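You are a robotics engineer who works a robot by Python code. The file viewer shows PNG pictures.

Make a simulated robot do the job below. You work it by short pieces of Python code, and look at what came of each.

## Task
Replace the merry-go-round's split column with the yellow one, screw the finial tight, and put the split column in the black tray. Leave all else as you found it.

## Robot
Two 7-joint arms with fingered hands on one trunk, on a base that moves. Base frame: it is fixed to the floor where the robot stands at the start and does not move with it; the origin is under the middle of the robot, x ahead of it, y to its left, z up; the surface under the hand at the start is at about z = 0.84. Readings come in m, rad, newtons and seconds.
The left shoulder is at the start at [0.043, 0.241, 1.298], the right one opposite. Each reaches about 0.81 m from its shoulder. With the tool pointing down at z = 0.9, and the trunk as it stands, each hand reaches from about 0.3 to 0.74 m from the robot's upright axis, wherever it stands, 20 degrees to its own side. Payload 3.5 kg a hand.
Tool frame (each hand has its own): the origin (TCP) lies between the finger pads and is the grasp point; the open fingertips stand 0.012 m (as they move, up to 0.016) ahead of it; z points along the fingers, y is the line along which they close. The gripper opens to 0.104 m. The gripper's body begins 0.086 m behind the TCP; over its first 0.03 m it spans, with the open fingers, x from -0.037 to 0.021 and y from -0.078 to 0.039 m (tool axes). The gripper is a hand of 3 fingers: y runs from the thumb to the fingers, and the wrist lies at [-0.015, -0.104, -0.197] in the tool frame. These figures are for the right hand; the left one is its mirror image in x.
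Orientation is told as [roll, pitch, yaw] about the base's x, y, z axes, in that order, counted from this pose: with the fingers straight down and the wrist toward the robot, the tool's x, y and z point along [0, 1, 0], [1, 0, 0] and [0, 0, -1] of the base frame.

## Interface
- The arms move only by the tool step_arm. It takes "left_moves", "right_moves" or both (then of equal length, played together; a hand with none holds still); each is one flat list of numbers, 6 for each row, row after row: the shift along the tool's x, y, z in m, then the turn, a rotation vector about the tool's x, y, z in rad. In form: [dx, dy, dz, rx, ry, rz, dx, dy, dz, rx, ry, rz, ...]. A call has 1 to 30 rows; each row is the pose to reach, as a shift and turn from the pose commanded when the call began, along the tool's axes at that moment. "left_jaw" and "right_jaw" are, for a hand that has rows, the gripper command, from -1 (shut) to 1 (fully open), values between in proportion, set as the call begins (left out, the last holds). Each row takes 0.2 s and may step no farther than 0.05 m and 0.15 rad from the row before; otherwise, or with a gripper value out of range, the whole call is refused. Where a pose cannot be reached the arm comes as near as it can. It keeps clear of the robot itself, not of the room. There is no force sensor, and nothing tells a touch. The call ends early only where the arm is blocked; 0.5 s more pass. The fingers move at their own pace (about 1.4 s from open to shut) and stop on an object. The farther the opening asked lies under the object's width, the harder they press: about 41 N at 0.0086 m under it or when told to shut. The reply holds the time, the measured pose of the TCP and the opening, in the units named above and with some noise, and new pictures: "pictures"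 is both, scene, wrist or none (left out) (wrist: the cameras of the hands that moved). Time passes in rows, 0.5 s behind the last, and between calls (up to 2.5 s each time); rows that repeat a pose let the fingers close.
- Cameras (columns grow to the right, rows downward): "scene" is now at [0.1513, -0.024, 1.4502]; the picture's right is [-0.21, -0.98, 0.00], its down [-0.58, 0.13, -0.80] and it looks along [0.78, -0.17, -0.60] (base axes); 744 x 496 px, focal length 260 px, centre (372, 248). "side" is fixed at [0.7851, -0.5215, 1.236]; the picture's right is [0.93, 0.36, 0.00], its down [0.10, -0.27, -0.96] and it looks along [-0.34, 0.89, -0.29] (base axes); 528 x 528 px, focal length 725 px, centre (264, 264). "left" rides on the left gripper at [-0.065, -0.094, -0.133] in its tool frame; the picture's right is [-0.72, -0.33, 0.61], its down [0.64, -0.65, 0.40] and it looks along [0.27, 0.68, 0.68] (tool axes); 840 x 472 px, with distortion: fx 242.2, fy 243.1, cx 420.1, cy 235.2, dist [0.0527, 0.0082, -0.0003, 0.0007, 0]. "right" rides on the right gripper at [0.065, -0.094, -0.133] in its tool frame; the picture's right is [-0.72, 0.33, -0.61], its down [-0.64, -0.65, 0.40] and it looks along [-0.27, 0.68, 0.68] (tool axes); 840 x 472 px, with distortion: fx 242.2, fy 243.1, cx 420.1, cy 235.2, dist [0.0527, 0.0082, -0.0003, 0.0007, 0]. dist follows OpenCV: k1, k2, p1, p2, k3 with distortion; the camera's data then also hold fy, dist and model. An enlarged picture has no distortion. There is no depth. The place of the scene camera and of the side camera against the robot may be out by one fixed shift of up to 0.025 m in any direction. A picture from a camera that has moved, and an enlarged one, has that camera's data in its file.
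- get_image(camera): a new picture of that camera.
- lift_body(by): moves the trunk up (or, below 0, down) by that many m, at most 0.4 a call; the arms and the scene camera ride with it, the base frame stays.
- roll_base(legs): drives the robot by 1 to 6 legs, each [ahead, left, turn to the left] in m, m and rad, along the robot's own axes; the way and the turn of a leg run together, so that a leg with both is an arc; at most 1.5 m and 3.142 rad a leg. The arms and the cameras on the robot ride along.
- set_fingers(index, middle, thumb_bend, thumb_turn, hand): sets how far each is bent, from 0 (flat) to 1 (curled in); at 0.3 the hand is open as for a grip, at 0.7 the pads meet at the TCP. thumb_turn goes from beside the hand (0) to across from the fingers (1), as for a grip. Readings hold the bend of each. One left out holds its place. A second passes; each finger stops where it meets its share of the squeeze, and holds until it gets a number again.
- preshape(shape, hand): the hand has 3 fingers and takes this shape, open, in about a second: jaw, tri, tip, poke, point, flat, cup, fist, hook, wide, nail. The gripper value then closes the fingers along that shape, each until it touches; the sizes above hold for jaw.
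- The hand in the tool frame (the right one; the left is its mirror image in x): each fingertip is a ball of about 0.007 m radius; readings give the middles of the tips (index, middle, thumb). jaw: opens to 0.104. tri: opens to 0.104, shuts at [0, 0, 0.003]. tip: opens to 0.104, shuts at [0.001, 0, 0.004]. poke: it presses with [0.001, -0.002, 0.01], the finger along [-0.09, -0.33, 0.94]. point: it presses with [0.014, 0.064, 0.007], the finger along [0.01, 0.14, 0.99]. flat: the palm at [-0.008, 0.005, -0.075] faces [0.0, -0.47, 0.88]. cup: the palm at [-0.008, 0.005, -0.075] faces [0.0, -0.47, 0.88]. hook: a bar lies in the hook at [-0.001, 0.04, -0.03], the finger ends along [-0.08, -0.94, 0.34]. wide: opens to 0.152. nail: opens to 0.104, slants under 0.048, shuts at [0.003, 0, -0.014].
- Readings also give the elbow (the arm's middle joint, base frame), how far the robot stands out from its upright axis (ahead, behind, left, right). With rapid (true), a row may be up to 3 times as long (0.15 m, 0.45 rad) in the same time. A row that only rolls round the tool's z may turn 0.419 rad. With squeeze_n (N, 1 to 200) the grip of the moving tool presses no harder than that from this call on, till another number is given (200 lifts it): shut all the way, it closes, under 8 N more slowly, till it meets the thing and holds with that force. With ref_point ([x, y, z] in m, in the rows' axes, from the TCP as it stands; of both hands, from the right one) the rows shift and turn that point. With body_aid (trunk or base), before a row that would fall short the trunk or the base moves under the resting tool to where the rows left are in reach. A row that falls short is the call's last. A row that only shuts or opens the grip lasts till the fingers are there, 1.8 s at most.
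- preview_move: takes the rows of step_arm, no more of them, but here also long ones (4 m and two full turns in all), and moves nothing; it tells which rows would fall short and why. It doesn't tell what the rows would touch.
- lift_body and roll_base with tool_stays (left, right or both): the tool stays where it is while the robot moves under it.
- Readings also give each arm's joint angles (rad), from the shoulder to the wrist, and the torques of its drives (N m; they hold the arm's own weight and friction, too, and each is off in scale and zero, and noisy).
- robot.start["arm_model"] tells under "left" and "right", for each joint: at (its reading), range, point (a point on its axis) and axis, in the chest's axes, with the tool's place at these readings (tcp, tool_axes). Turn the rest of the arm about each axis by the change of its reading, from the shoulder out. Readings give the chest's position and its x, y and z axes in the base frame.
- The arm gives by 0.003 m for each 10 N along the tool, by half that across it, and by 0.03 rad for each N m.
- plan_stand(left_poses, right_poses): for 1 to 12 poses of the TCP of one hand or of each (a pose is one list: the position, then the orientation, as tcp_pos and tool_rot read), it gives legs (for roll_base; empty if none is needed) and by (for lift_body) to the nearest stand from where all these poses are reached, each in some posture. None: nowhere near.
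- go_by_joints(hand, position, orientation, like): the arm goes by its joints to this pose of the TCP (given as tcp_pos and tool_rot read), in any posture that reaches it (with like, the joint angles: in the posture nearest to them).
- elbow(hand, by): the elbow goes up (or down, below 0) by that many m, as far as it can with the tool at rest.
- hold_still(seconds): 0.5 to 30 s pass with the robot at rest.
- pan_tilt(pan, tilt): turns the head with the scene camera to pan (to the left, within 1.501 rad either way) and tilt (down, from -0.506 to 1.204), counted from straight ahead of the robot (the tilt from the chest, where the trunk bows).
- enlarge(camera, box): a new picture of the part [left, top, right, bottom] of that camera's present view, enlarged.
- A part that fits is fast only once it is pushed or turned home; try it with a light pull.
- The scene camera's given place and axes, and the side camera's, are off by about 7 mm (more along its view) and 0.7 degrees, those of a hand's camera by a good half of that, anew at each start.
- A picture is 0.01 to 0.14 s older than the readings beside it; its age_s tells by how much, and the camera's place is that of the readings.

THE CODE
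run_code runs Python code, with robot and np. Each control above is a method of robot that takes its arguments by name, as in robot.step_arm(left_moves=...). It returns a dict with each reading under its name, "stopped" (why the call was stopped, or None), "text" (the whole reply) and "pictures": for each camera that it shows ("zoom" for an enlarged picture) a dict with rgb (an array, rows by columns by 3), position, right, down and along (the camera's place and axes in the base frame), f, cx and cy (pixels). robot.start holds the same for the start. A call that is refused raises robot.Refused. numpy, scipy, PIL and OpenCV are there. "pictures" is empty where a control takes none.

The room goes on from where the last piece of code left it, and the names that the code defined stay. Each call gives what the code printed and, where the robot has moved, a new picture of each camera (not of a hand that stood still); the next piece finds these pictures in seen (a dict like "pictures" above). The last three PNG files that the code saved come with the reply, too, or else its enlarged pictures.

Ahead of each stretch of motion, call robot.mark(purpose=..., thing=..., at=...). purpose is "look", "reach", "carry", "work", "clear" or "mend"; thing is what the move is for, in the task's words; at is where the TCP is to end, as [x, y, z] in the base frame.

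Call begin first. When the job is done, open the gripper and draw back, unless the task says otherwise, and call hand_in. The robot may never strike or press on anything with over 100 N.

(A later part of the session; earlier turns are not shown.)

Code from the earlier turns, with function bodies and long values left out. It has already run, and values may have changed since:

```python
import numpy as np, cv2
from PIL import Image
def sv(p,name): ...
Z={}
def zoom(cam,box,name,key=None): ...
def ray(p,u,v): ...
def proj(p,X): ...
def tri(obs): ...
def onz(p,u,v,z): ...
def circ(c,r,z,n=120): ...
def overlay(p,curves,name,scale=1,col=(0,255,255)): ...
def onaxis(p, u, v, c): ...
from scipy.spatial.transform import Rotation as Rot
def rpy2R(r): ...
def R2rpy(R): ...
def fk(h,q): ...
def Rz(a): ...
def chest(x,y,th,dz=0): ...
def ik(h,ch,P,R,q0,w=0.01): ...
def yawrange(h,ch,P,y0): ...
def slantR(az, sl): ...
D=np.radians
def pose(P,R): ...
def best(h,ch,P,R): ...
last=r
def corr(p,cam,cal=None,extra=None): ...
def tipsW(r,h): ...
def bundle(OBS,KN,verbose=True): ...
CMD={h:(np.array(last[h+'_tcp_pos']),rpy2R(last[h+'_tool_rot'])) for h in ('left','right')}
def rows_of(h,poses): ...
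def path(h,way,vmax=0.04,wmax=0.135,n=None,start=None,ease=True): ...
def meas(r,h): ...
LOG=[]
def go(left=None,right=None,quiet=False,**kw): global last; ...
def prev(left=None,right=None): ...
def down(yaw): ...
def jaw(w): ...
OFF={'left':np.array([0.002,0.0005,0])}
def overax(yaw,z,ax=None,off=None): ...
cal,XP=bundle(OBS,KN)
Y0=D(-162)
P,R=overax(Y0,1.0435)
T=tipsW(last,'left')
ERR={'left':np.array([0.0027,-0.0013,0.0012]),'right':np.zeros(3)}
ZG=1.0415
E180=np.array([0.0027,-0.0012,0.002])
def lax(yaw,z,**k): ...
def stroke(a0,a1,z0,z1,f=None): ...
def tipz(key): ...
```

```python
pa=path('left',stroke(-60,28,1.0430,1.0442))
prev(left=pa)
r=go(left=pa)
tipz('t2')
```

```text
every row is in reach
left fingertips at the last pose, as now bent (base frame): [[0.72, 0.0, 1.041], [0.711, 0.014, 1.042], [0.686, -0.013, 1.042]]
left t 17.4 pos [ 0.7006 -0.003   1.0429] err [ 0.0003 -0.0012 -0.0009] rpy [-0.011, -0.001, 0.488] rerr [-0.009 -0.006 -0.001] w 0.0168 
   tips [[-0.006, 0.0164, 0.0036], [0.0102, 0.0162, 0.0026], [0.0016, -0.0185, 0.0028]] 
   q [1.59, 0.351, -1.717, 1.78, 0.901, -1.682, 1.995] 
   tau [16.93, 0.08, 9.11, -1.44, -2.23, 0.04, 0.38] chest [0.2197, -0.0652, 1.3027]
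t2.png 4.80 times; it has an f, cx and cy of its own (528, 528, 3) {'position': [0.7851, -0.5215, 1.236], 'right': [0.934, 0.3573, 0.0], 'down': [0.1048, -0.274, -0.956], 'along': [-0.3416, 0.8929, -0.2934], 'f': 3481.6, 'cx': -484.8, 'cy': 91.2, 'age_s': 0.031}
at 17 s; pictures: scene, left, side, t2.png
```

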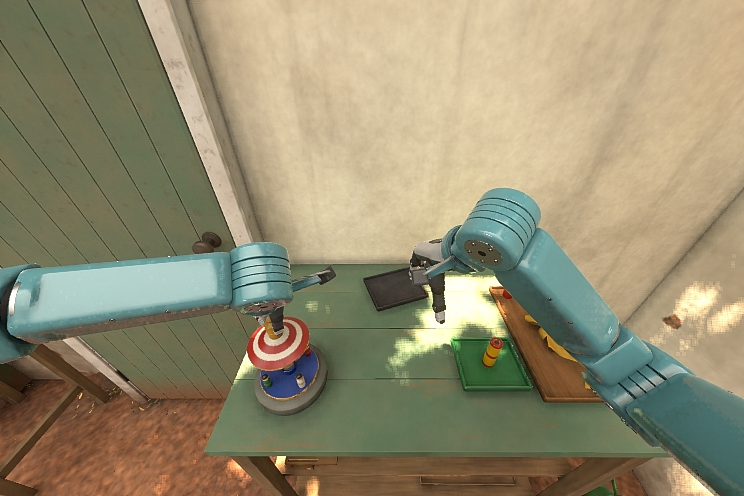

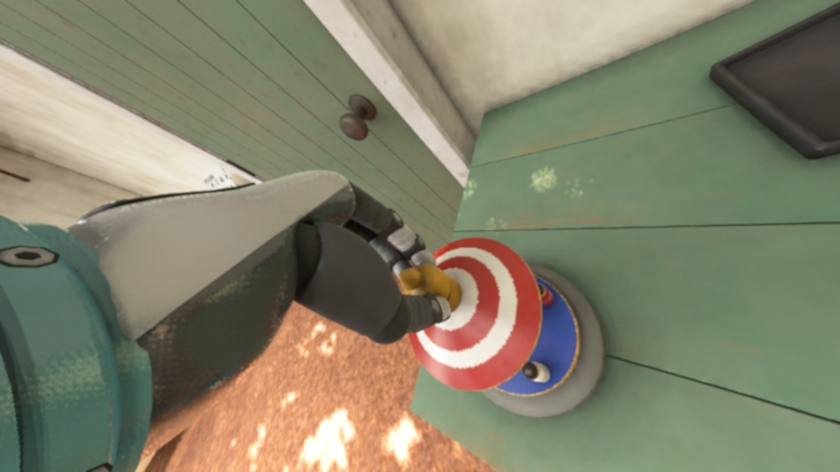

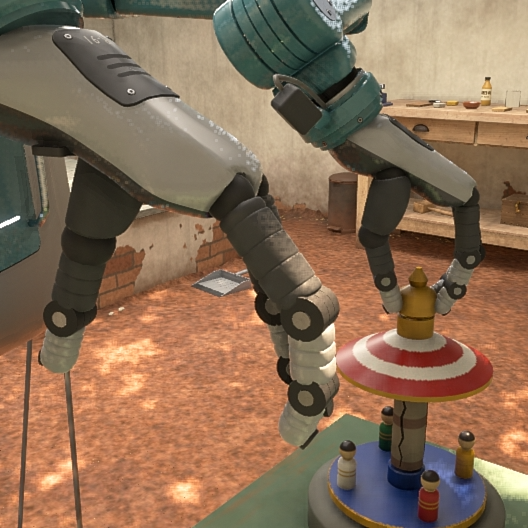

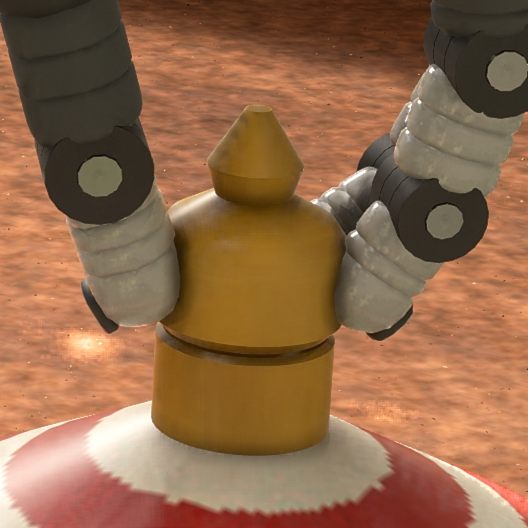

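```python
def gray(p): return cv2.cvtColor(np.asarray(p['rgb']).astype(np.uint8),cv2.COLOR_RGB2GRAY).astype(np.float32)
def match(pa,pb,u,v,hw=14,hh=14,s=25):
    A=np.asarray(pa['rgb']).astype(np.float32);B=np.asarray(pb['rgb']).astype(np.float32)
    t=A[v-hh:v+hh+1,u-hw:u+hw+1];y0=max(0,v-hh-s);x0=max(0,u-hw-s);w=B[y0:v+hh+s+1,x0:u+hw+s+1]
    m=cv2.matchTemplate(w,t,cv2.TM_CCOEFF_NORMED);j,i=np.unravel_index(m.argmax(),m.shape)
    def sub(a,b,c): return 0.5*(a-c)/(a-2*b+c)
    di=sub(*m[j,i-1:i+2]) if 0<i<m.shape[1]-1 else 0;dj=sub(*m[j-1:j+2,i]) if 0<j<m.shape[0]-1 else 0
    return x0+i+di+hw,y0+j+dj+hh,m.max()
def toy(verbose=True):
    p=robot.enlarge(camera='side',box=[300,250,528,528])['pictures']['zoom'];pc=corr(p,'side');A=[];B=[]
    for nm,(u,v) in dict(wh=(186,380),rd=(341,438),ye=(412,364)).items():
        u2,v2,sc=match(Z['side1'],p,u,v,16,20)
        if sc>0.8: A.append(onz(pc,u,v,0.915)[:2]);B.append(onz(pc,u2,v2,0.915)[:2])
        if verbose: print(nm,round(u2-u,2),round(v2-v,2),round(float(sc),2))
    A=np.array(A);B=np.array(B);a=A-A.mean(0);b=B-B.mean(0);th=np.arctan2((a[:,0]*b[:,1]-a[:,1]*b[:,0]).sum(),(a*b).sum())
    c=Rz(th)[:2,:2]@(XP['tip'][:2]-A.mean(0))+B.mean(0)
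    print('toy axis',np.round(c,4),'turn deg',round(np.degrees(th),1));return c,p
c,p=toy()
for nm,(u,v,hw,hh) in dict(tip=(258,130,30,30),hubbase=(242,445,70,14)).items(): print(nm,np.array(match(Z['t0'],Z['t2'],u,v,hw,hh))-[u,v,0])
P,R=meas(last,'left');print('axis in tool',R.T@(np.r_[c,P[2]]-P))
zoom('left',[371,237,491,327],'b.png','l5')
```

```text
wh -0.5 2.78 0.97
rd 1.41 1.63 0.96
ye -1.23 0.51 0.96
toy axis [ 0.7003 -0.0015] turn deg 1.0
tip [-1.87507766 -0.85357918  0.88400364]
hubbase [-0.87297305  2.85164399  0.94817746]
axis in tool [ 1.48459147e-03  4.54883521e-04 -1.58762537e-05]
b.png 5.33 times; it has an f, cx and cy of its own (475, 840, 3) {'position': [0.6473, -0.1034, 1.1767], 'right': [0.0528, -0.7932, -0.6067], 'down': [-0.8747, 0.2562, -0.4112], 'along': [0.4816, 0.5524, -0.6803], 'f': 1290.5, 'cx': 362.7, 'cy': -9.5, 'age_s': 0.046}
at 17 s; pictures: b.png
```

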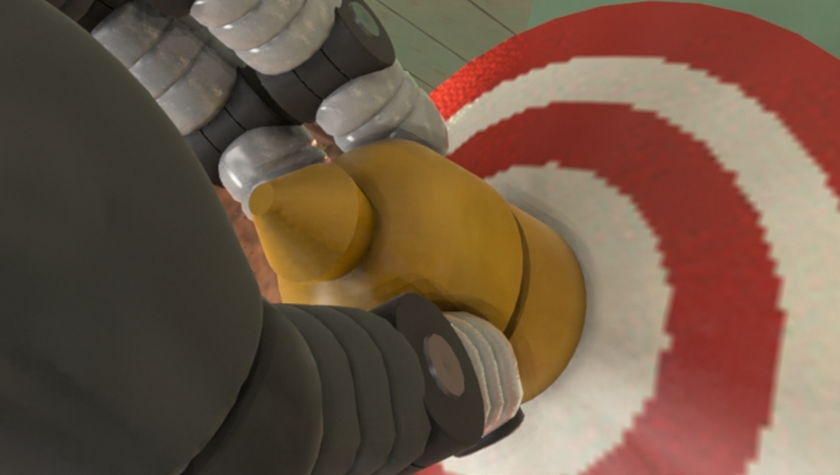

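```python
AX=c.copy()
RC=Rot.from_rotvec([0.008,0.003,0]).as_matrix()
def lerr(yaw):
    s=(1-np.cos(yaw))/2;return np.array([0.0003+0.0024*s,-0.001,-0.0008+0.0026*s])
def lax(yaw,z,**k):
    P,R=overax(yaw,z,**k);return P-lerr(yaw),RC@R
def rollrows(h,dyaw,step=0.28):
    P,R=CMD[h];n=int(np.ceil(abs(dyaw)/step))+1;w=np.ones(n);w[0]=w[-1]=0.5;s=np.cumsum(w)/w.sum()
    return [(P.copy(),R@Rz(-dyaw*k)) for k in s]
robot.mark(purpose='work',thing='finial',at=[0.70,0.0,1.043])
rows=[CMD['left']]+rollrows('left',D(-184))+[lax(D(-162),1.0435)]
prev(left=rows)
r=go(left=rows,left_jaw=jaw(0.056))
tipz('t3');c,p=toy()
P,R=meas(last,'left');print('axis in tool',R.T@(np.r_[c,P[2]]-P))
```

```text
left hand would fall short: row 14, 15 (row 14: joint 3, 6, 7 at its end (1 is at the shoulder); short by 0.001 m and 1.065 rad; another posture of the arm reaches the last pose; with body_aid the robot looks for a place from which the rows are in reach)
left fingertips at the last pose, as now bent (base frame): [[0.683, 0.001, 1.039], [0.688, -0.015, 1.04], [0.718, 0.006, 1.04]]
left t 22.1 pos [0.6988 0.     1.0447] err [ 0.0013 -0.0016  0.0029] rpy [-0.001, 0.003, -2.824] rerr [-0.006 -0.006  0.003] w 0.0543 
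   tips [[-0.0061, 0.0347, 0.0043], [0.012, 0.035, 0.0039], [-0.0003, -0.0363, 0.0028]] 
   q [1.527, 0.049, -1.566, 0.562, 2.025, -1.881, -2.194] 
   tau [16.42, -0.39, 3.42, 0.22, 0.33, -0.31, 0.1] chest [0.2201, -0.0654, 1.3022]
t3.png 4.80 times; it has an f, cx and cy of its own (528, 528, 3) {'position': [0.7851, -0.5215, 1.236], 'right': [0.934, 0.3573, 0.0], 'down': [0.1048, -0.274, -0.956], 'along': [-0.3416, 0.8929, -0.2934], 'f': 3481.6, 'cx': -484.8, 'cy': 91.2, 'age_s': 0.016}
wh -0.48 2.83 0.97
rd 1.38 1.65 0.96
ye -1.47 0.31 0.81
toy axis [ 0.7002 -0.0015] turn deg 1.1
axis in tool [ 1.84528953e-03 -9.17207620e-04  9.06342344e-07]
at 22 s; pictures: scene, left, side, t3.png
```

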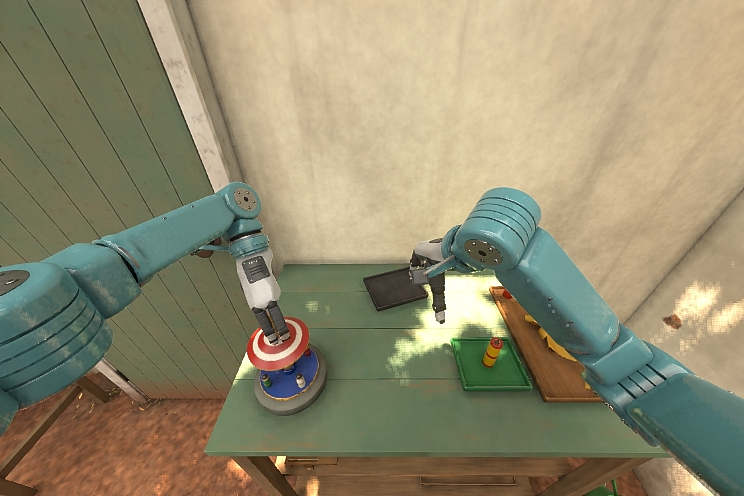

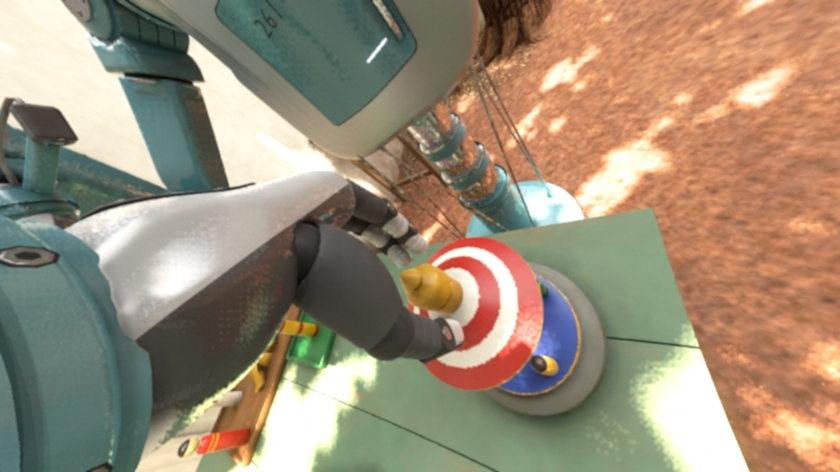

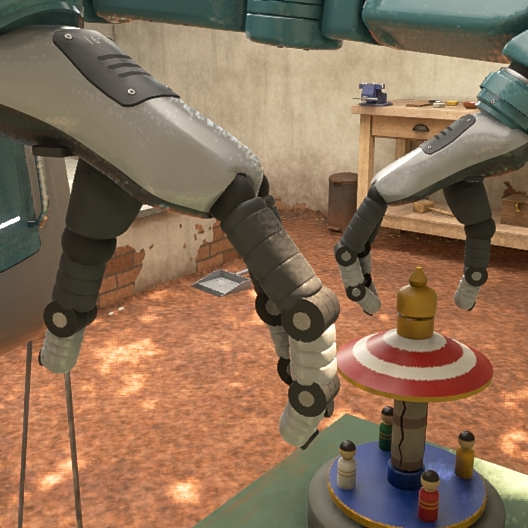

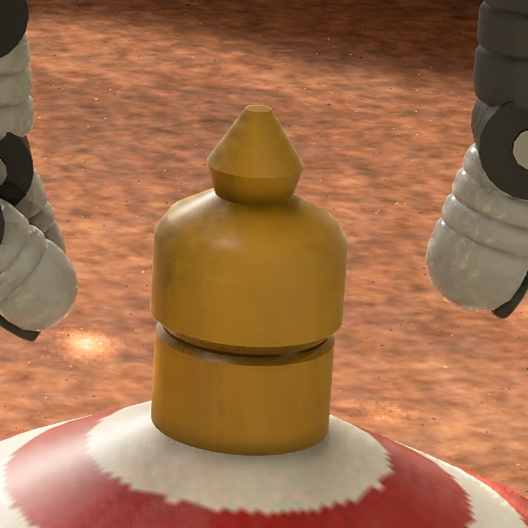

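```python
def rows_of(h,poses):
    P0,Rr=CMD[h];out=[];pv=np.zeros(3)
    for P,R in poses:
        v=Rot.from_matrix(Rr.T@R).as_rotvec();a=np.linalg.norm(v)
        if a>1e-6:
            v2=v-2*np.pi*v/a
            if np.linalg.norm(v2-pv)<np.linalg.norm(v-pv): v=v2
        pv=v;out+=list(Rr.T@(np.array(P)-P0))+list(v)
    return [float(x) for x in out]
def rise(key):
    a=np.array(match(Z['side_top'],Z[key],258,85,28,28,s=90));b=np.array(match(Z['side_top'],Z[key],242,398,70,14,s=90))
    print(key,'tip',np.round(a-[258,133,0],2),'hub',np.round(b-[242,446,0],2),'rise mm',round(((b[1]-446)-(a[1]-133))*0.165,2))
rise('t0');rise('t2');rise('t3')
r=go(left=[lax(D(-162),1.0432)],left_jaw=-1,squeeze_n=25)
pa=path('left',stroke(-162,30,1.0432,1.0455))
print(len(pa));pr=prev(left=pa)
if 'every row' in pr['text']:
    r=go(left=pa)
    tipz('t4');rise('t4');c,p=toy()
    P,R=meas(last,'left');print('axis in tool',R.T@(np.r_[c,P[2]]-P))
```

```text
t0 tip [ 77.67 -18.12   0.52] hub [-4.59  0.47  0.86] rise mm 3.07
t2 tip [-46.83  26.93   0.45] hub [-2.87  3.02  0.95] rise mm -3.94
t3 tip [-2.07 -1.99  0.47] hub [-2.9   3.02  0.95] rise mm 0.83
left t 24.4 pos [ 6.9980e-01 -4.0000e-04  1.0436e+00] err [ 0.0023 -0.002   0.0021] rpy [0.001, 0.001, -2.824] rerr [-0.009 -0.004  0.003] w 0.0251 
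   tips [[-0.0063, 0.0185, 0.0037], [0.0116, 0.0179, 0.0031], [-0.0002, -0.0177, 0.0023]] 
   q [1.525, 0.042, -1.566, 0.546, 2.023, -1.883, -2.204] 
   tau [15.99, -0.25, 3.45, 0.25, 0.49, -0.67, 0.09] chest [0.2212, -0.065, 1.3013]
26
every row is in reach
left fingertips at the last pose, as now bent (base frame): [[0.721, 0.001, 1.044], [0.713, 0.015, 1.045], [0.687, -0.012, 1.046]]
left t 30.0 pos [ 0.7023 -0.006   1.0463] err [ 0.0019 -0.0035  0.0002] rpy [-0.001, 0.0, 0.521] rerr [-0.009 -0.003 -0.003] w 0.0194 
   tips [[-0.0058, 0.0162, 0.0043], [0.0113, 0.0162, 0.0029], [-0.0011, -0.0184, 0.0023]] 
   q [1.663, 0.318, -1.782, 1.756, 0.981, -1.66, 2.046] 
   tau [18.09, 2.25, 8.68, -1.76, -1.86, -1.37, 0.2] chest [0.2224, -0.0653, 1.2981]
t4.png 4.80 times; it has an f, cx and cy of its own (528, 528, 3) {'position': [0.7851, -0.5215, 1.236], 'right': [0.934, 0.3573, 0.0], 'down': [0.1048, -0.274, -0.956], 'along': [-0.3416, 0.8929, -0.2934], 'f': 3481.6, 'cx': -484.8, 'cy': 91.2, 'age_s': 0.031}
t4 tip [-38.97  32.1    0.45] hub [ 7.48 10.91  0.96] rise mm -3.5
wh 3.53 11.71 0.96
rd 12.52 6.39 0.94
ye -1.57 1.59 0.95
toy axis [ 0.702 -0.005] turn deg 4.7
axis in tool [ 1.01074883e-03  2.84691197e-04 -1.01074917e-06]
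at 30 s; pictures: scene, left, side, t4.png
```

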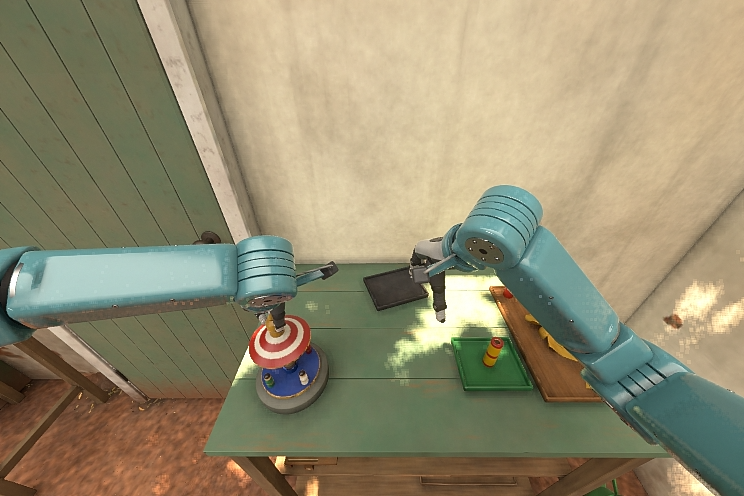

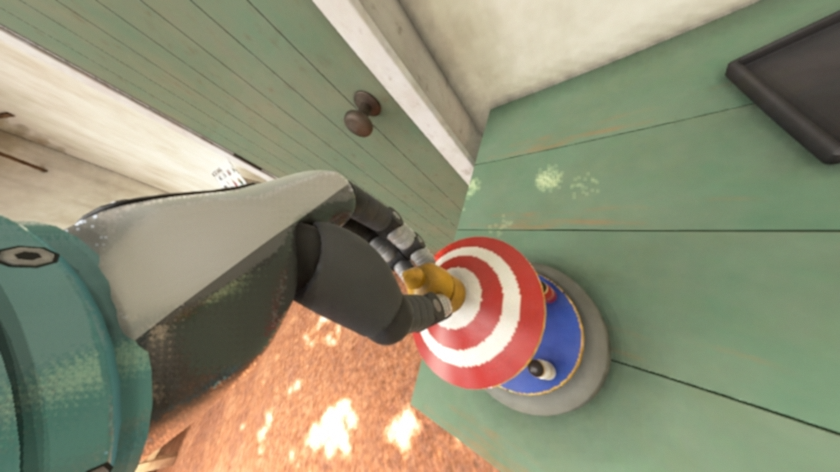

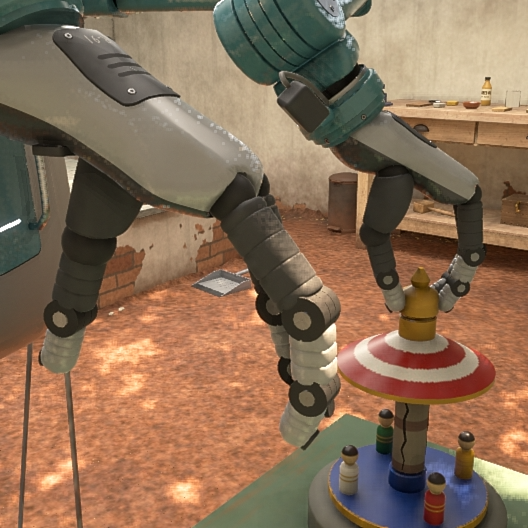

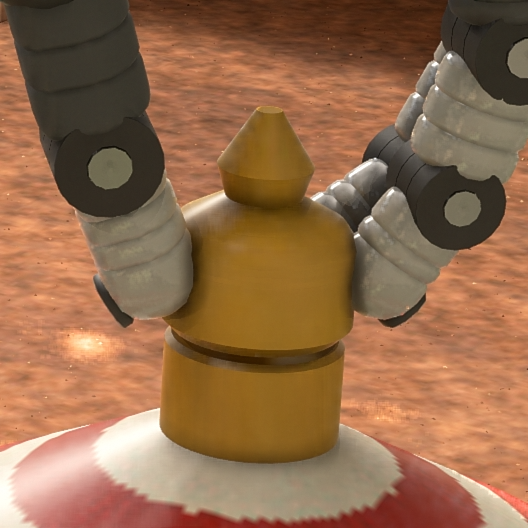

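```python
def tipv(key):
    # top of the yellow tip in a tipz picture
    im=np.asarray(Z[key]['rgb']).astype(np.float32);hsv=cv2.cvtColor(im.astype(np.uint8),cv2.COLOR_RGB2HSV)
    m=(hsv[...,0]>17)&(hsv[...,0]<28)&(hsv[...,1]>150)
    m=cv2.morphologyEx(m.astype(np.uint8),cv2.MORPH_OPEN,np.ones((5,5)))[:, 200:330]
    ys=np.where(m.sum(1)>10)[0];y=ys[0];return 200+np.where(m[y+20])[0].mean(),y
def rise(key):
    b=np.array(match(Z['side_top'],Z[key],242,398,70,14,s=90));u,v=tipv(key);u0,v0=tipv('t0')
    print(key,'tip',round(u,1),v,'hub',np.round(b-[242,446,0],2),'rise mm',round(((b[1]-446)-(v-v0))*0.165,2))
for k in ('t0','t2','t3','t4'): rise(k)
AX=c.copy();OFF['left']=np.array([0.0015,0.0,0])
rows=[CMD['left']]+rollrows('left',D(-186))+[lax(D(-162),1.0440)]
pr=prev(left=rows)
if 'every row' in pr['text']:
    r=go(left=rows,left_jaw=jaw(0.052))
    tipz('t5');rise('t5');c,p=toy()
    P,R=meas(last,'left');print('axis in tool',R.T@(np.r_[c,P[2]]-P))
```

```text
t0 tip 261.0 110 hub [-4.59  0.47  0.86] rise mm 0.08
t2 tip 260.0 113 hub [-2.87  3.02  0.95] rise mm 0.0
t3 tip 257.0 112 hub [-2.9   3.02  0.95] rise mm 0.17
t4 tip 270.5 113 hub [ 7.48 10.91  0.96] rise mm 1.31
every row is in reach
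left fingertips at the last pose, as now bent (base frame): [[0.683, -0.003, 1.04], [0.689, -0.019, 1.041], [0.719, 0.003, 1.042]]
left t 35.1 pos [ 0.7007 -0.0025  1.0425] err [0.0018 0.0001 0.0002] rpy [-0.002, -0.004, -2.818] rerr [-0.007  0.001  0.009] w 0.0521 
   tips [[-0.006, 0.0328, 0.0037], [0.0108, 0.0326, 0.003], [-0.0002, -0.0344, 0.0027]] 
   q [1.539, 0.009, -1.618, 0.482, 2.068, -1.888, -2.232] 
   tau [15.25, -0.07, 3.42, -0.11, 0.41, -0.34, 0.08] chest [0.221, -0.0662, 1.2998]
t5.png 4.80 times; it has an f, cx and cy of its own (528, 528, 3) {'position': [0.7851, -0.5215, 1.236], 'right': [0.934, 0.3573, 0.0], 'down': [0.1048, -0.274, -0.956], 'along': [-0.3416, 0.8929, -0.2934], 'f': 3481.6, 'cx': -484.8, 'cy': 91.2, 'age_s': 0.045}
t5 tip 266.5 118 hub [ 1.95 15.32  0.93] rise mm 1.21
wh 3.49 13.87 0.97
rd 12.97 8.1 0.95
ye -1.84 2.1 0.81
toy axis [ 0.7021 -0.0061] turn deg 5.2
axis in tool [ 3.90751609e-03 -2.07523994e-04 -8.64514466e-06]
at 35 s; pictures: scene, left, side, t5.png
```

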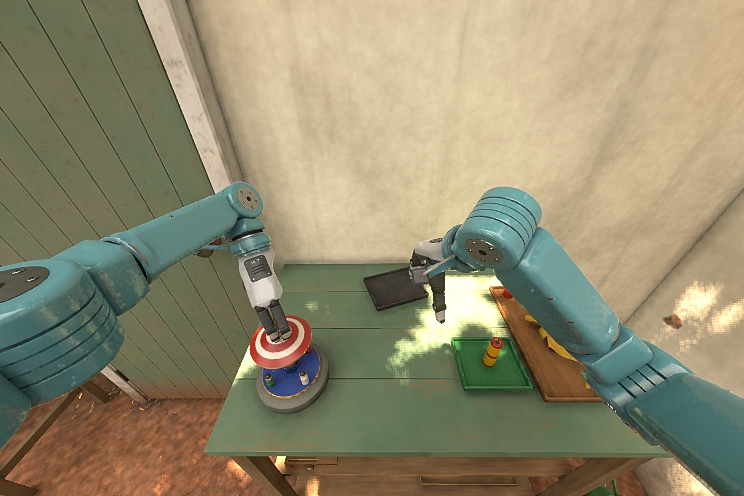

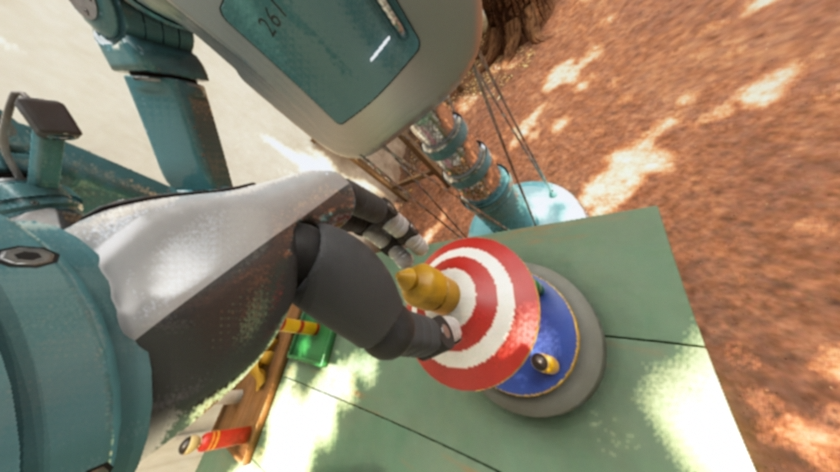

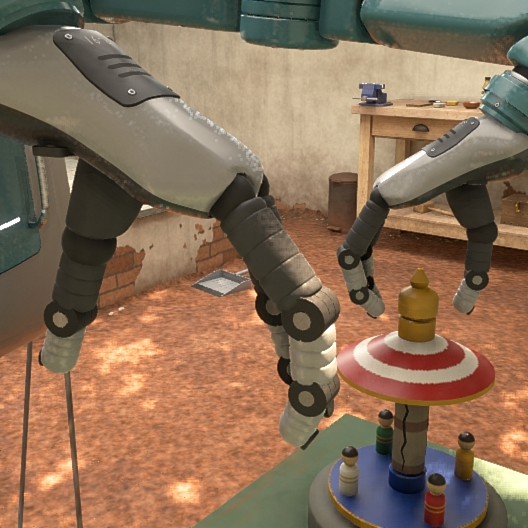

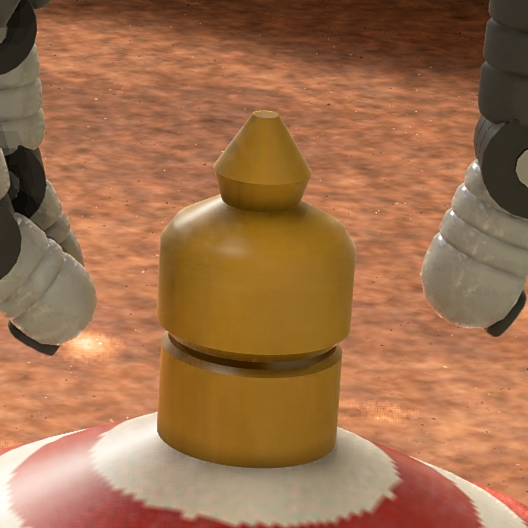

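```python
A=np.array([l['right_tcp_pos'] for l in LOG]);print('reading noise',A.std(0),np.array([l['right_tool_rot'] for l in LOG]).std(0))
AX=c.copy()
def lerr(yaw):
    s=(1-np.cos(yaw))/2;return np.array([0.0004+0.0018*s,-0.001,-0.0003+0.0016*s])
r=go(left=[lax(D(-162),1.0438),lax(D(-162),1.0438)],left_jaw=-1,squeeze_n=20)
pa=path('left',stroke(-162,30,1.0438,1.0452),wmax=0.095,n=None)
if len(pa)>30: parts=[pa[:len(pa)//2],pa[len(pa)//2:]]
pa=path('left',stroke(-162,30,1.0438,1.0452),n=30)
print(len(pa));pr=prev(left=pa)
if 'every row' in pr['text']:
    r=go(left=pa)
    tipz('t6');rise('t6');c,p=toy()
    P,R=meas(last,'left');print('axis in tool',R.T@(np.r_[c,P[2]]-P))
```

```text
reading noise [0.00019709 0.00019582 0.00015048] [2.16840434e-19 2.16840434e-19 6.93889390e-18]
left t 36.0 pos [ 0.702  -0.0025  1.0434] err [0.0025 0.0012 0.0009] rpy [-0.002, -0.004, -2.818] rerr [-0.007  0.001  0.009] w 0.0385 
   tips [[-0.0059, 0.0236, 0.0041], [0.0107, 0.0253, 0.0029], [0.0001, -0.0265, 0.0032]] 
   q [1.541, -0.005, -1.618, 0.457, 2.066, -1.895, -2.244] 
   tau [15.77, -0.05, 3.51, -0.18, 0.36, -0.47, 0.1] chest [0.221, -0.0662, 1.2998]
30
every row is in reach
left fingertips at the last pose, as now bent (base frame): [[0.725, -0.002, 1.043], [0.717, 0.013, 1.044], [0.684, -0.019, 1.045]]
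left t 42.9 pos [ 0.7013 -0.0071  1.0463] err [-0.0011 -0.0007  0.0009] rpy [-0.001, 0.003, 0.525] rerr [-0.01  -0.001  0.001] w 0.0223 
   tips [[-0.0054, 0.0176, 0.0034], [0.0113, 0.0166, 0.003], [0.0006, -0.0175, 0.0024]] 
   q [1.695, 0.298, -1.833, 1.74, 1.012, -1.62, 2.07] 
   tau [15.79, 0.38, 7.65, -2.31, -2.1, 0.15, 0.39] chest [0.2206, -0.0658, 1.3022]
t6.png 4.80 times; it has an f, cx and cy of its own (528, 528, 3) {'position': [0.7851, -0.5215, 1.236], 'right': [0.934, 0.3573, 0.0], 'down': [0.1048, -0.274, -0.956], 'along': [-0.3416, 0.8929, -0.2934], 'f': 3481.6, 'cx': -484.8, 'cy': 91.2, 'age_s': 0.039}
t6 tip 268.5 115 hub [ 4.6  15.97  0.96] rise mm 1.81
wh 3.55 14.08 0.97
rd 12.97 8.18 0.95
ye -1.77 2.38 0.95
toy axis [ 0.7022 -0.0063] turn deg 5.2
axis in tool [ 2.69989491e-04  1.17863500e-03 -3.80590694e-06]
at 43 s; pictures: scene, left, side, t6.png
```

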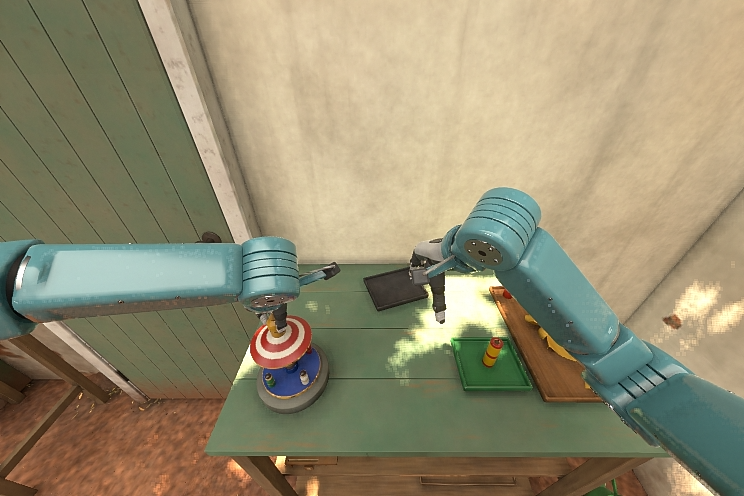

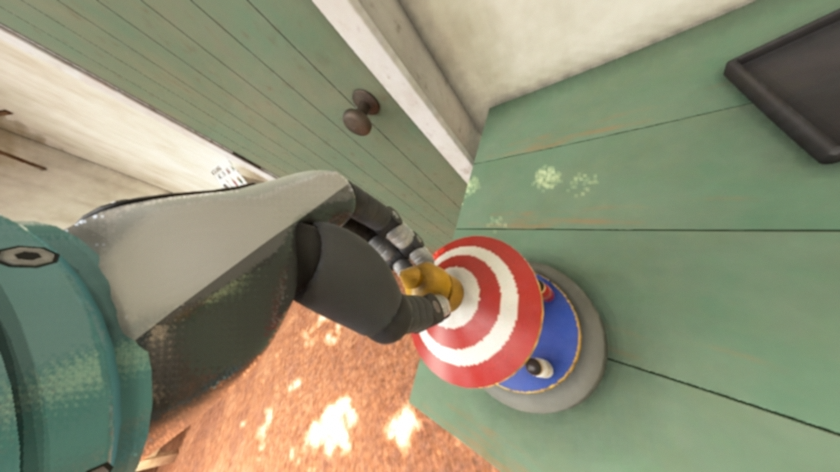

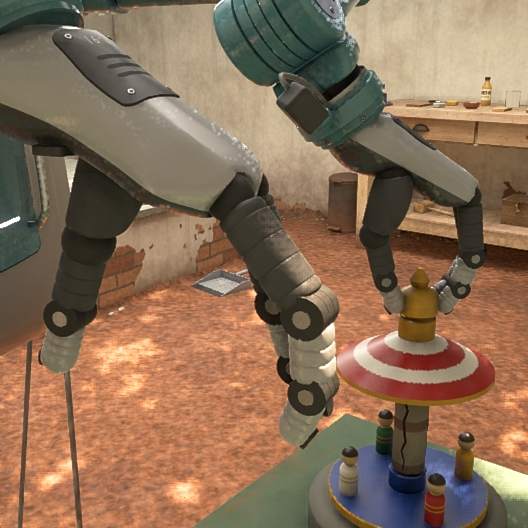

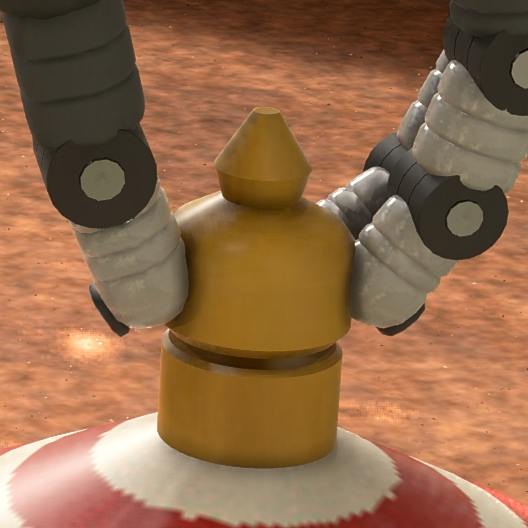

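```python
def unscrew(key,zg,zend,a0=-162,a1=30,sq=20):
    global c,AX
    cur=np.degrees(R2rpy(CMD['left'][1])[2])
    rows=[CMD['left']]+rollrows('left',D(a0+6-cur))+[lax(D(a0),zg)]
    pr=robot.preview_move(left_moves=rows_of('left',rows))
    if 'every row' not in pr['text']: print(pr['text']);return
    r=go(left=rows,left_jaw=jaw(0.050),quiet=True)
    tipz(key+'a');rise(key+'a');c,p=toy(False);AX=c.copy()
    P,R=meas(last,'left');print(P,'axis in tool',np.round(R.T@(np.r_[c,P[2]]-P),4))
    r=go(left=[CMD['left']],left_jaw=-1,squeeze_n=sq)
    Z[key+'g']=robot.enlarge(camera='left',box=[371,237,491,327])['pictures']['zoom']
    pa=path('left',stroke(a0,a1,zg,zend),n=30)
    pr=robot.preview_move(left_moves=rows_of('left',pa))
    if 'every row' not in pr['text']: print(pr['text']);return
    r=go(left=pa)
    tipz(key+'b');rise(key+'b');c,p=toy(False)
    Z[key+'h']=robot.enlarge(camera='left',box=[371,237,491,327])['pictures']['zoom']
    Image.fromarray(np.vstack([Z[key+'g']['rgb'],Z[key+'h']['rgb']]).astype(np.uint8)).save(key+'_hand.png')
unscrew('u4',1.0445,1.0455)
```

```text
u4a.png 4.80 times; it has an f, cx and cy of its own (528, 528, 3) {'position': [0.7851, -0.5215, 1.236], 'right': [0.934, 0.3573, 0.0], 'down': [0.1048, -0.274, -0.956], 'along': [-0.3416, 0.8929, -0.2934], 'f': 3481.6, 'cx': -484.8, 'cy': 91.2, 'age_s': 0.021}
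u4a tip 267.5 115 hub [ 3.69 15.95  0.91] rise mm 1.81
toy axis [ 0.7021 -0.0062] turn deg 5.2
[ 0.7022 -0.0045  1.0434] axis in tool [ 0.0016  0.0006 -0.    ]
left t 49.1 pos [ 0.7015 -0.0049  1.0444] err [ 0.002  -0.0012  0.0012] rpy [-0.008, -0.005, -2.821] rerr [-0.002  0.004  0.006] w 0.02 
   tips [[-0.0058, 0.0165, 0.0037], [0.0113, 0.0174, 0.0037], [-0.0006, -0.0179, 0.0033]] 
   q [1.529, -0.035, -1.597, 0.401, 2.032, -1.913, -2.265] 
   tau [17.64, 0.2, 3.39, -0.81, 0.13, 0.21, -0.05] chest [0.2205, -0.0654, 1.3035]
left t 55.4 pos [ 0.7037 -0.0083  1.046 ] err [ 0.0013 -0.0018  0.0003] rpy [-0.002, -0.005, 0.525] rerr [-0.007 -0.008  0.001] w 0.0175 
   tips [[-0.0073, 0.0137, 0.0042], [0.0121, 0.0158, 0.004], [0.0008, -0.0202, 0.0031]] 
   q [1.728, 0.286, -1.881, 1.733, 1.037, -1.583, 2.091] 
   tau [15.72, 1.24, 7.65, -2.29, -1.65, -0.31, 0.26] chest [0.2208, -0.0656, 1.3036]
u4b.png 4.80 times; it has an f, cx and cy of its own (528, 528, 3) {'position': [0.7851, -0.5215, 1.236], 'right': [0.934, 0.3573, 0.0], 'down': [0.1048, -0.274, -0.956], 'along': [-0.3416, 0.8929, -0.2934], 'f': 3481.6, 'cx': -484.8, 'cy': 91.2, 'age_s': 0.033}
u4b tip 268.0 110 hub [ 4.84 16.03  0.96] rise mm 2.65
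toy axis [ 0.7022 -0.0063] turn deg 5.2
at 55 s; pictures: scene, left, side, u4a.png, u4b.png, u4_hand.png
```

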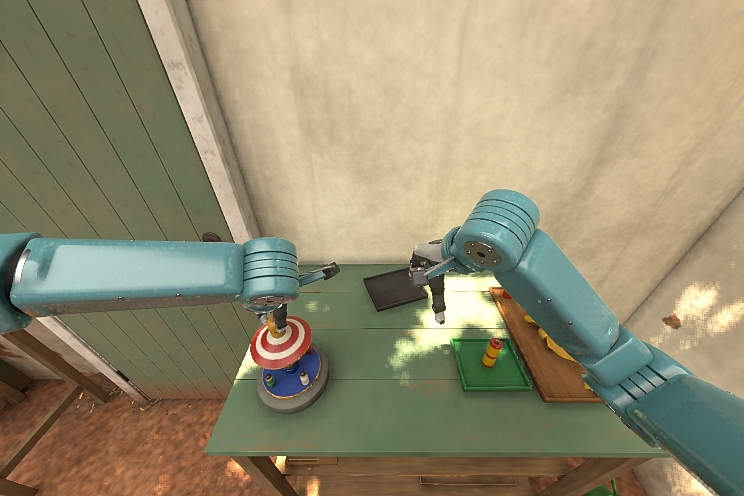

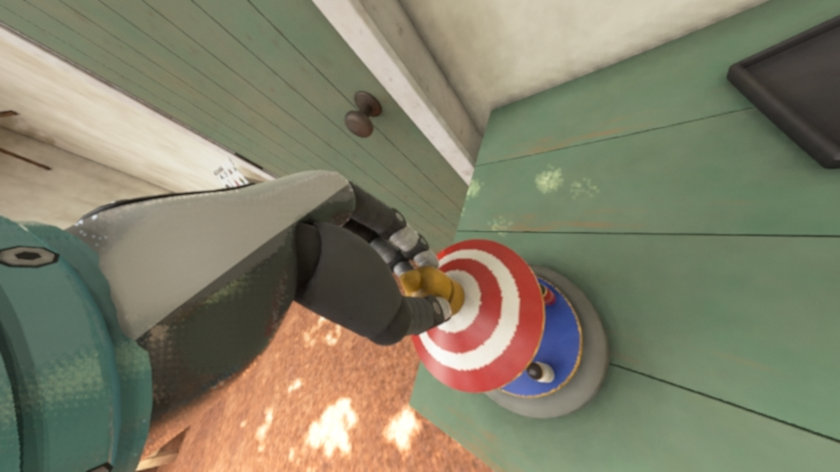

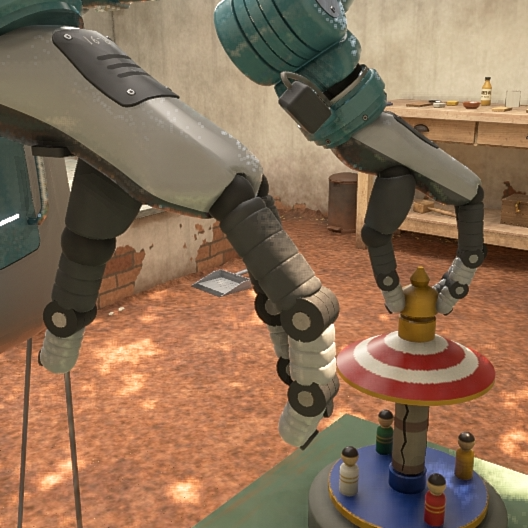

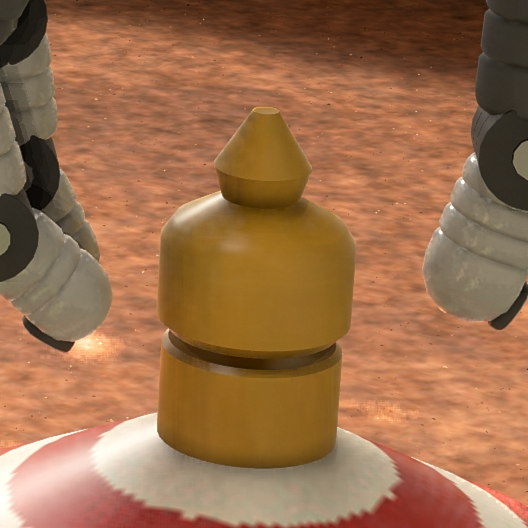

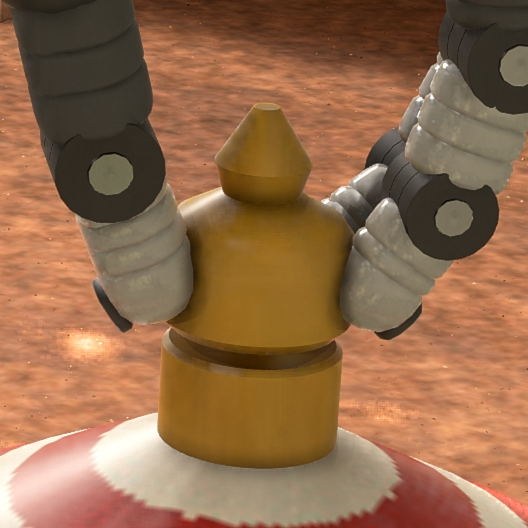

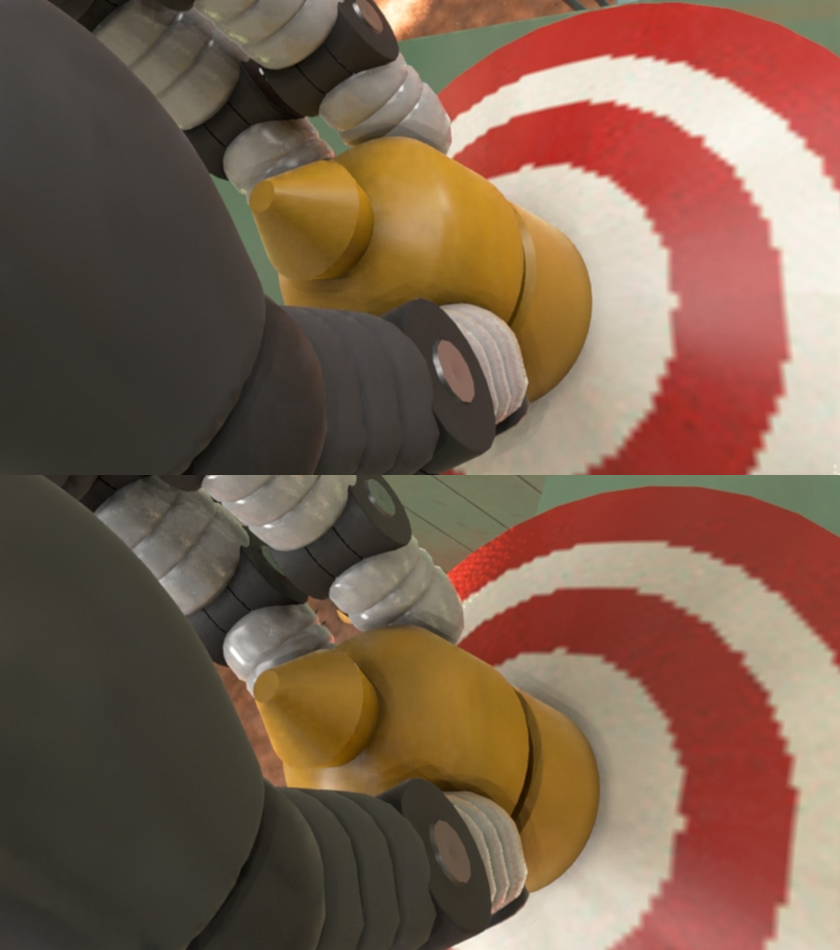

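```python
for a in (45,60,75): print(a,robot.preview_move(left_moves=rows_of('left',path('left',stroke(30,a,1.0455,1.0455))))['text'][:200])
unscrew('u5',1.0450,1.0470,a1=42)
```

```text
45 every row is in reach
left fingertips at the last pose, as now bent (base frame): [[0.72, -0.002, 1.043], [0.708, 0.013, 1.043], [0.69, -0.021, 1.044]]
60 every row is in reach
left fingertips at the last pose, as now bent (base frame): [[0.718, 0.002, 1.043], [0.702, 0.013, 1.043], [0.694, -0.024, 1.044]]
75 every row is in reach
left fingertips at the last pose, as now bent (base frame): [[0.715, 0.005, 1.043], [0.697, 0.012, 1.043], [0.699, -0.026, 1.044]]
u5a.png 4.80 times; it has an f, cx and cy of its own (528, 528, 3) {'position': [0.7851, -0.5215, 1.236], 'right': [0.934, 0.3573, 0.0], 'down': [0.1048, -0.274, -0.956], 'along': [-0.3416, 0.8929, -0.2934], 'f': 3481.6, 'cx': -484.8, 'cy': 91.2, 'age_s': 0.035}
u5a tip 265.5 110 hub [ 3.92 15.94  0.91] rise mm 2.63
toy axis [ 0.7022 -0.0062] turn deg 5.2
[ 0.7021 -0.0043  1.0451] axis in tool [ 0.0019  0.0005 -0.    ]
left t 61.7 pos [ 0.7022 -0.0048  1.0467] err [ 0.0027 -0.001   0.003 ] rpy [-0.006, -0.001, -2.82] rerr [-0.003 -0.     0.007] w 0.0195 
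   tips [[-0.0071, 0.0166, 0.0035], [0.0114, 0.0184, 0.0039], [0.0003, -0.018, 0.0032]] 
   q [1.552, -0.028, -1.682, 0.417, 2.119, -1.894, -2.267] 
   tau [16.43, 0.59, 3.13, -0.25, 0.34, -0.06, -0.02] chest [0.2203, -0.0651, 1.3024]
left t 68.1 pos [ 0.7051 -0.0072  1.0468] err [ 0.0025 -0.0008 -0.0003] rpy [-0.002, -0.008, 0.738] rerr [-0.004 -0.01   0.005] w 0.0171 
   tips [[-0.0053, 0.0151, 0.0034], [0.0106, 0.0157, 0.0038], [0.0012, -0.0203, 0.003]] 
   q [1.787, 0.194, -1.943, 1.634, 1.183, -1.625, 2.26] 
   tau [16.41, 1.46, 7.13, -2.94, -1.83, -0.41, 0.34] chest [0.2206, -0.0655, 1.2996]
u5b.png 4.80 times; it has an f, cx and cy of its own (528, 528, 3) {'position': [0.7851, -0.5215, 1.236], 'right': [0.934, 0.3573, 0.0], 'down': [0.1048, -0.274, -0.956], 'along': [-0.3416, 0.8929, -0.2934], 'f': 3481.6, 'cx': -484.8, 'cy': 91.2, 'age_s': 0.017}
u5b tip 269.0 106 hub [ 5.56 16.21  0.97] rise mm 3.33
toy axis [ 0.7023 -0.0063] turn deg 5.2
at 68 s; pictures: scene, left, side, u5a.png, u5b.png, u5_hand.png
```

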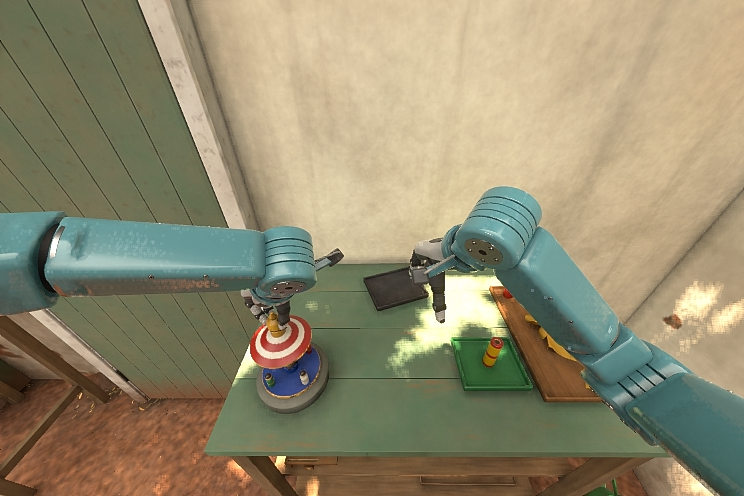

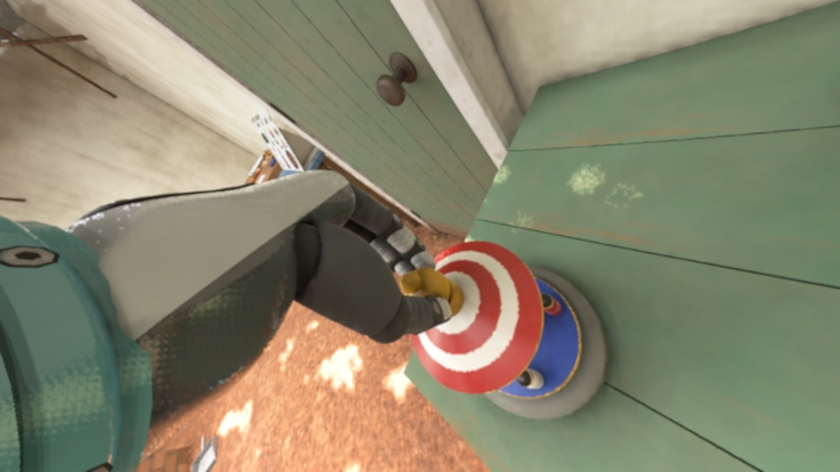

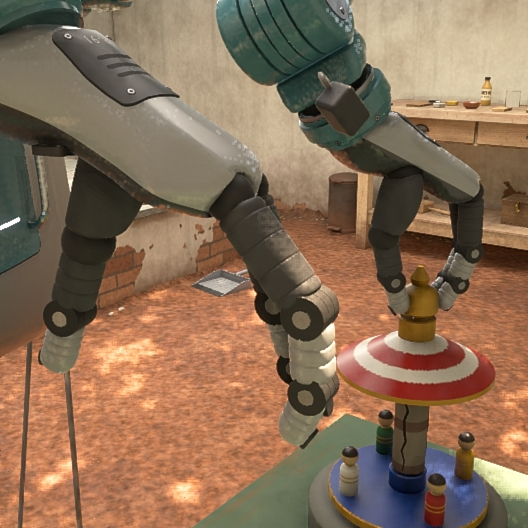

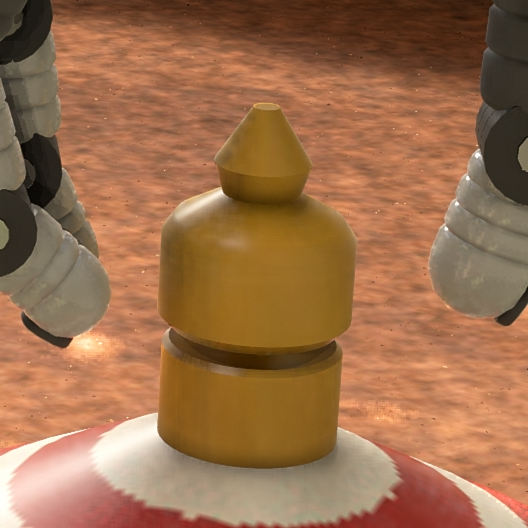

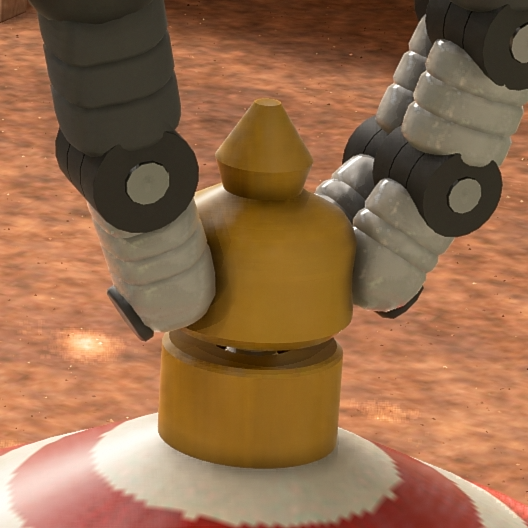

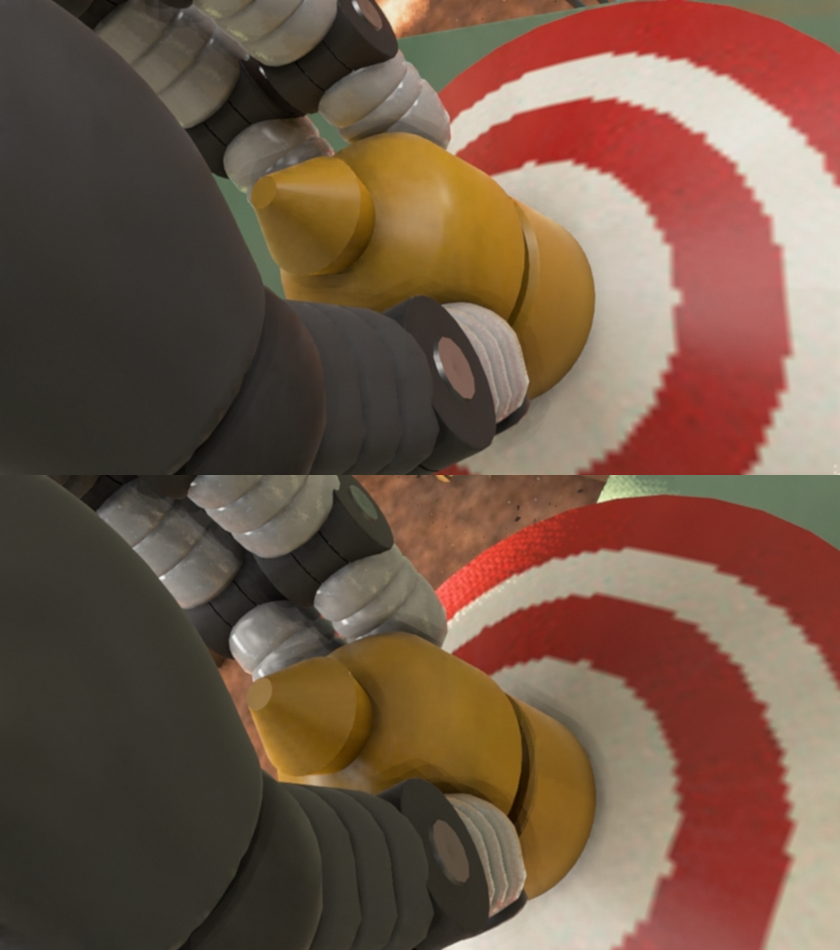

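```python
AXs=AX.copy();AX=AX+np.array([-0.0012,0.0005])
r=go(left=path('left',stroke(42,72,1.0475,1.0495),n=6))
AX=AXs
tipz('u5c');rise('u5c');c,p=toy()
```

```text
left t 69.6 pos [ 0.7047 -0.0065  1.0465] err [ 0.0033 -0.0013 -0.0027] rpy [0.001, 0.0, 1.259] rerr [-0.008 -0.002  0.002] w 0.0171 
   tips [[-0.0053, 0.0151, 0.0034], [0.0106, 0.0157, 0.0038], [0.0, -0.0199, 0.0038]] 
   q [1.714, 0.065, -1.881, 1.333, 1.368, -1.834, 2.55] 
   tau [17.71, 0.67, 7.1, -1.36, -0.69, -1.55, 0.18] chest [0.2224, -0.0652, 1.3025]
u5c.png 4.80 times; it has an f, cx and cy of its own (528, 528, 3) {'position': [0.7851, -0.5215, 1.236], 'right': [0.934, 0.3573, 0.0], 'down': [0.1048, -0.274, -0.956], 'along': [-0.3416, 0.8929, -0.2934], 'f': 3481.6, 'cx': -484.8, 'cy': 91.2, 'age_s': 0.04}
u5c tip 277.0 100 hub [ 6.01 16.11  0.99] rise mm 4.31
wh 3.83 14.17 0.98
rd 13.28 8.09 0.94
ye -1.52 2.39 0.94
toy axis [ 0.7023 -0.0062] turn deg 5.2
at 70 s; pictures: scene, left, side, u5c.png
```

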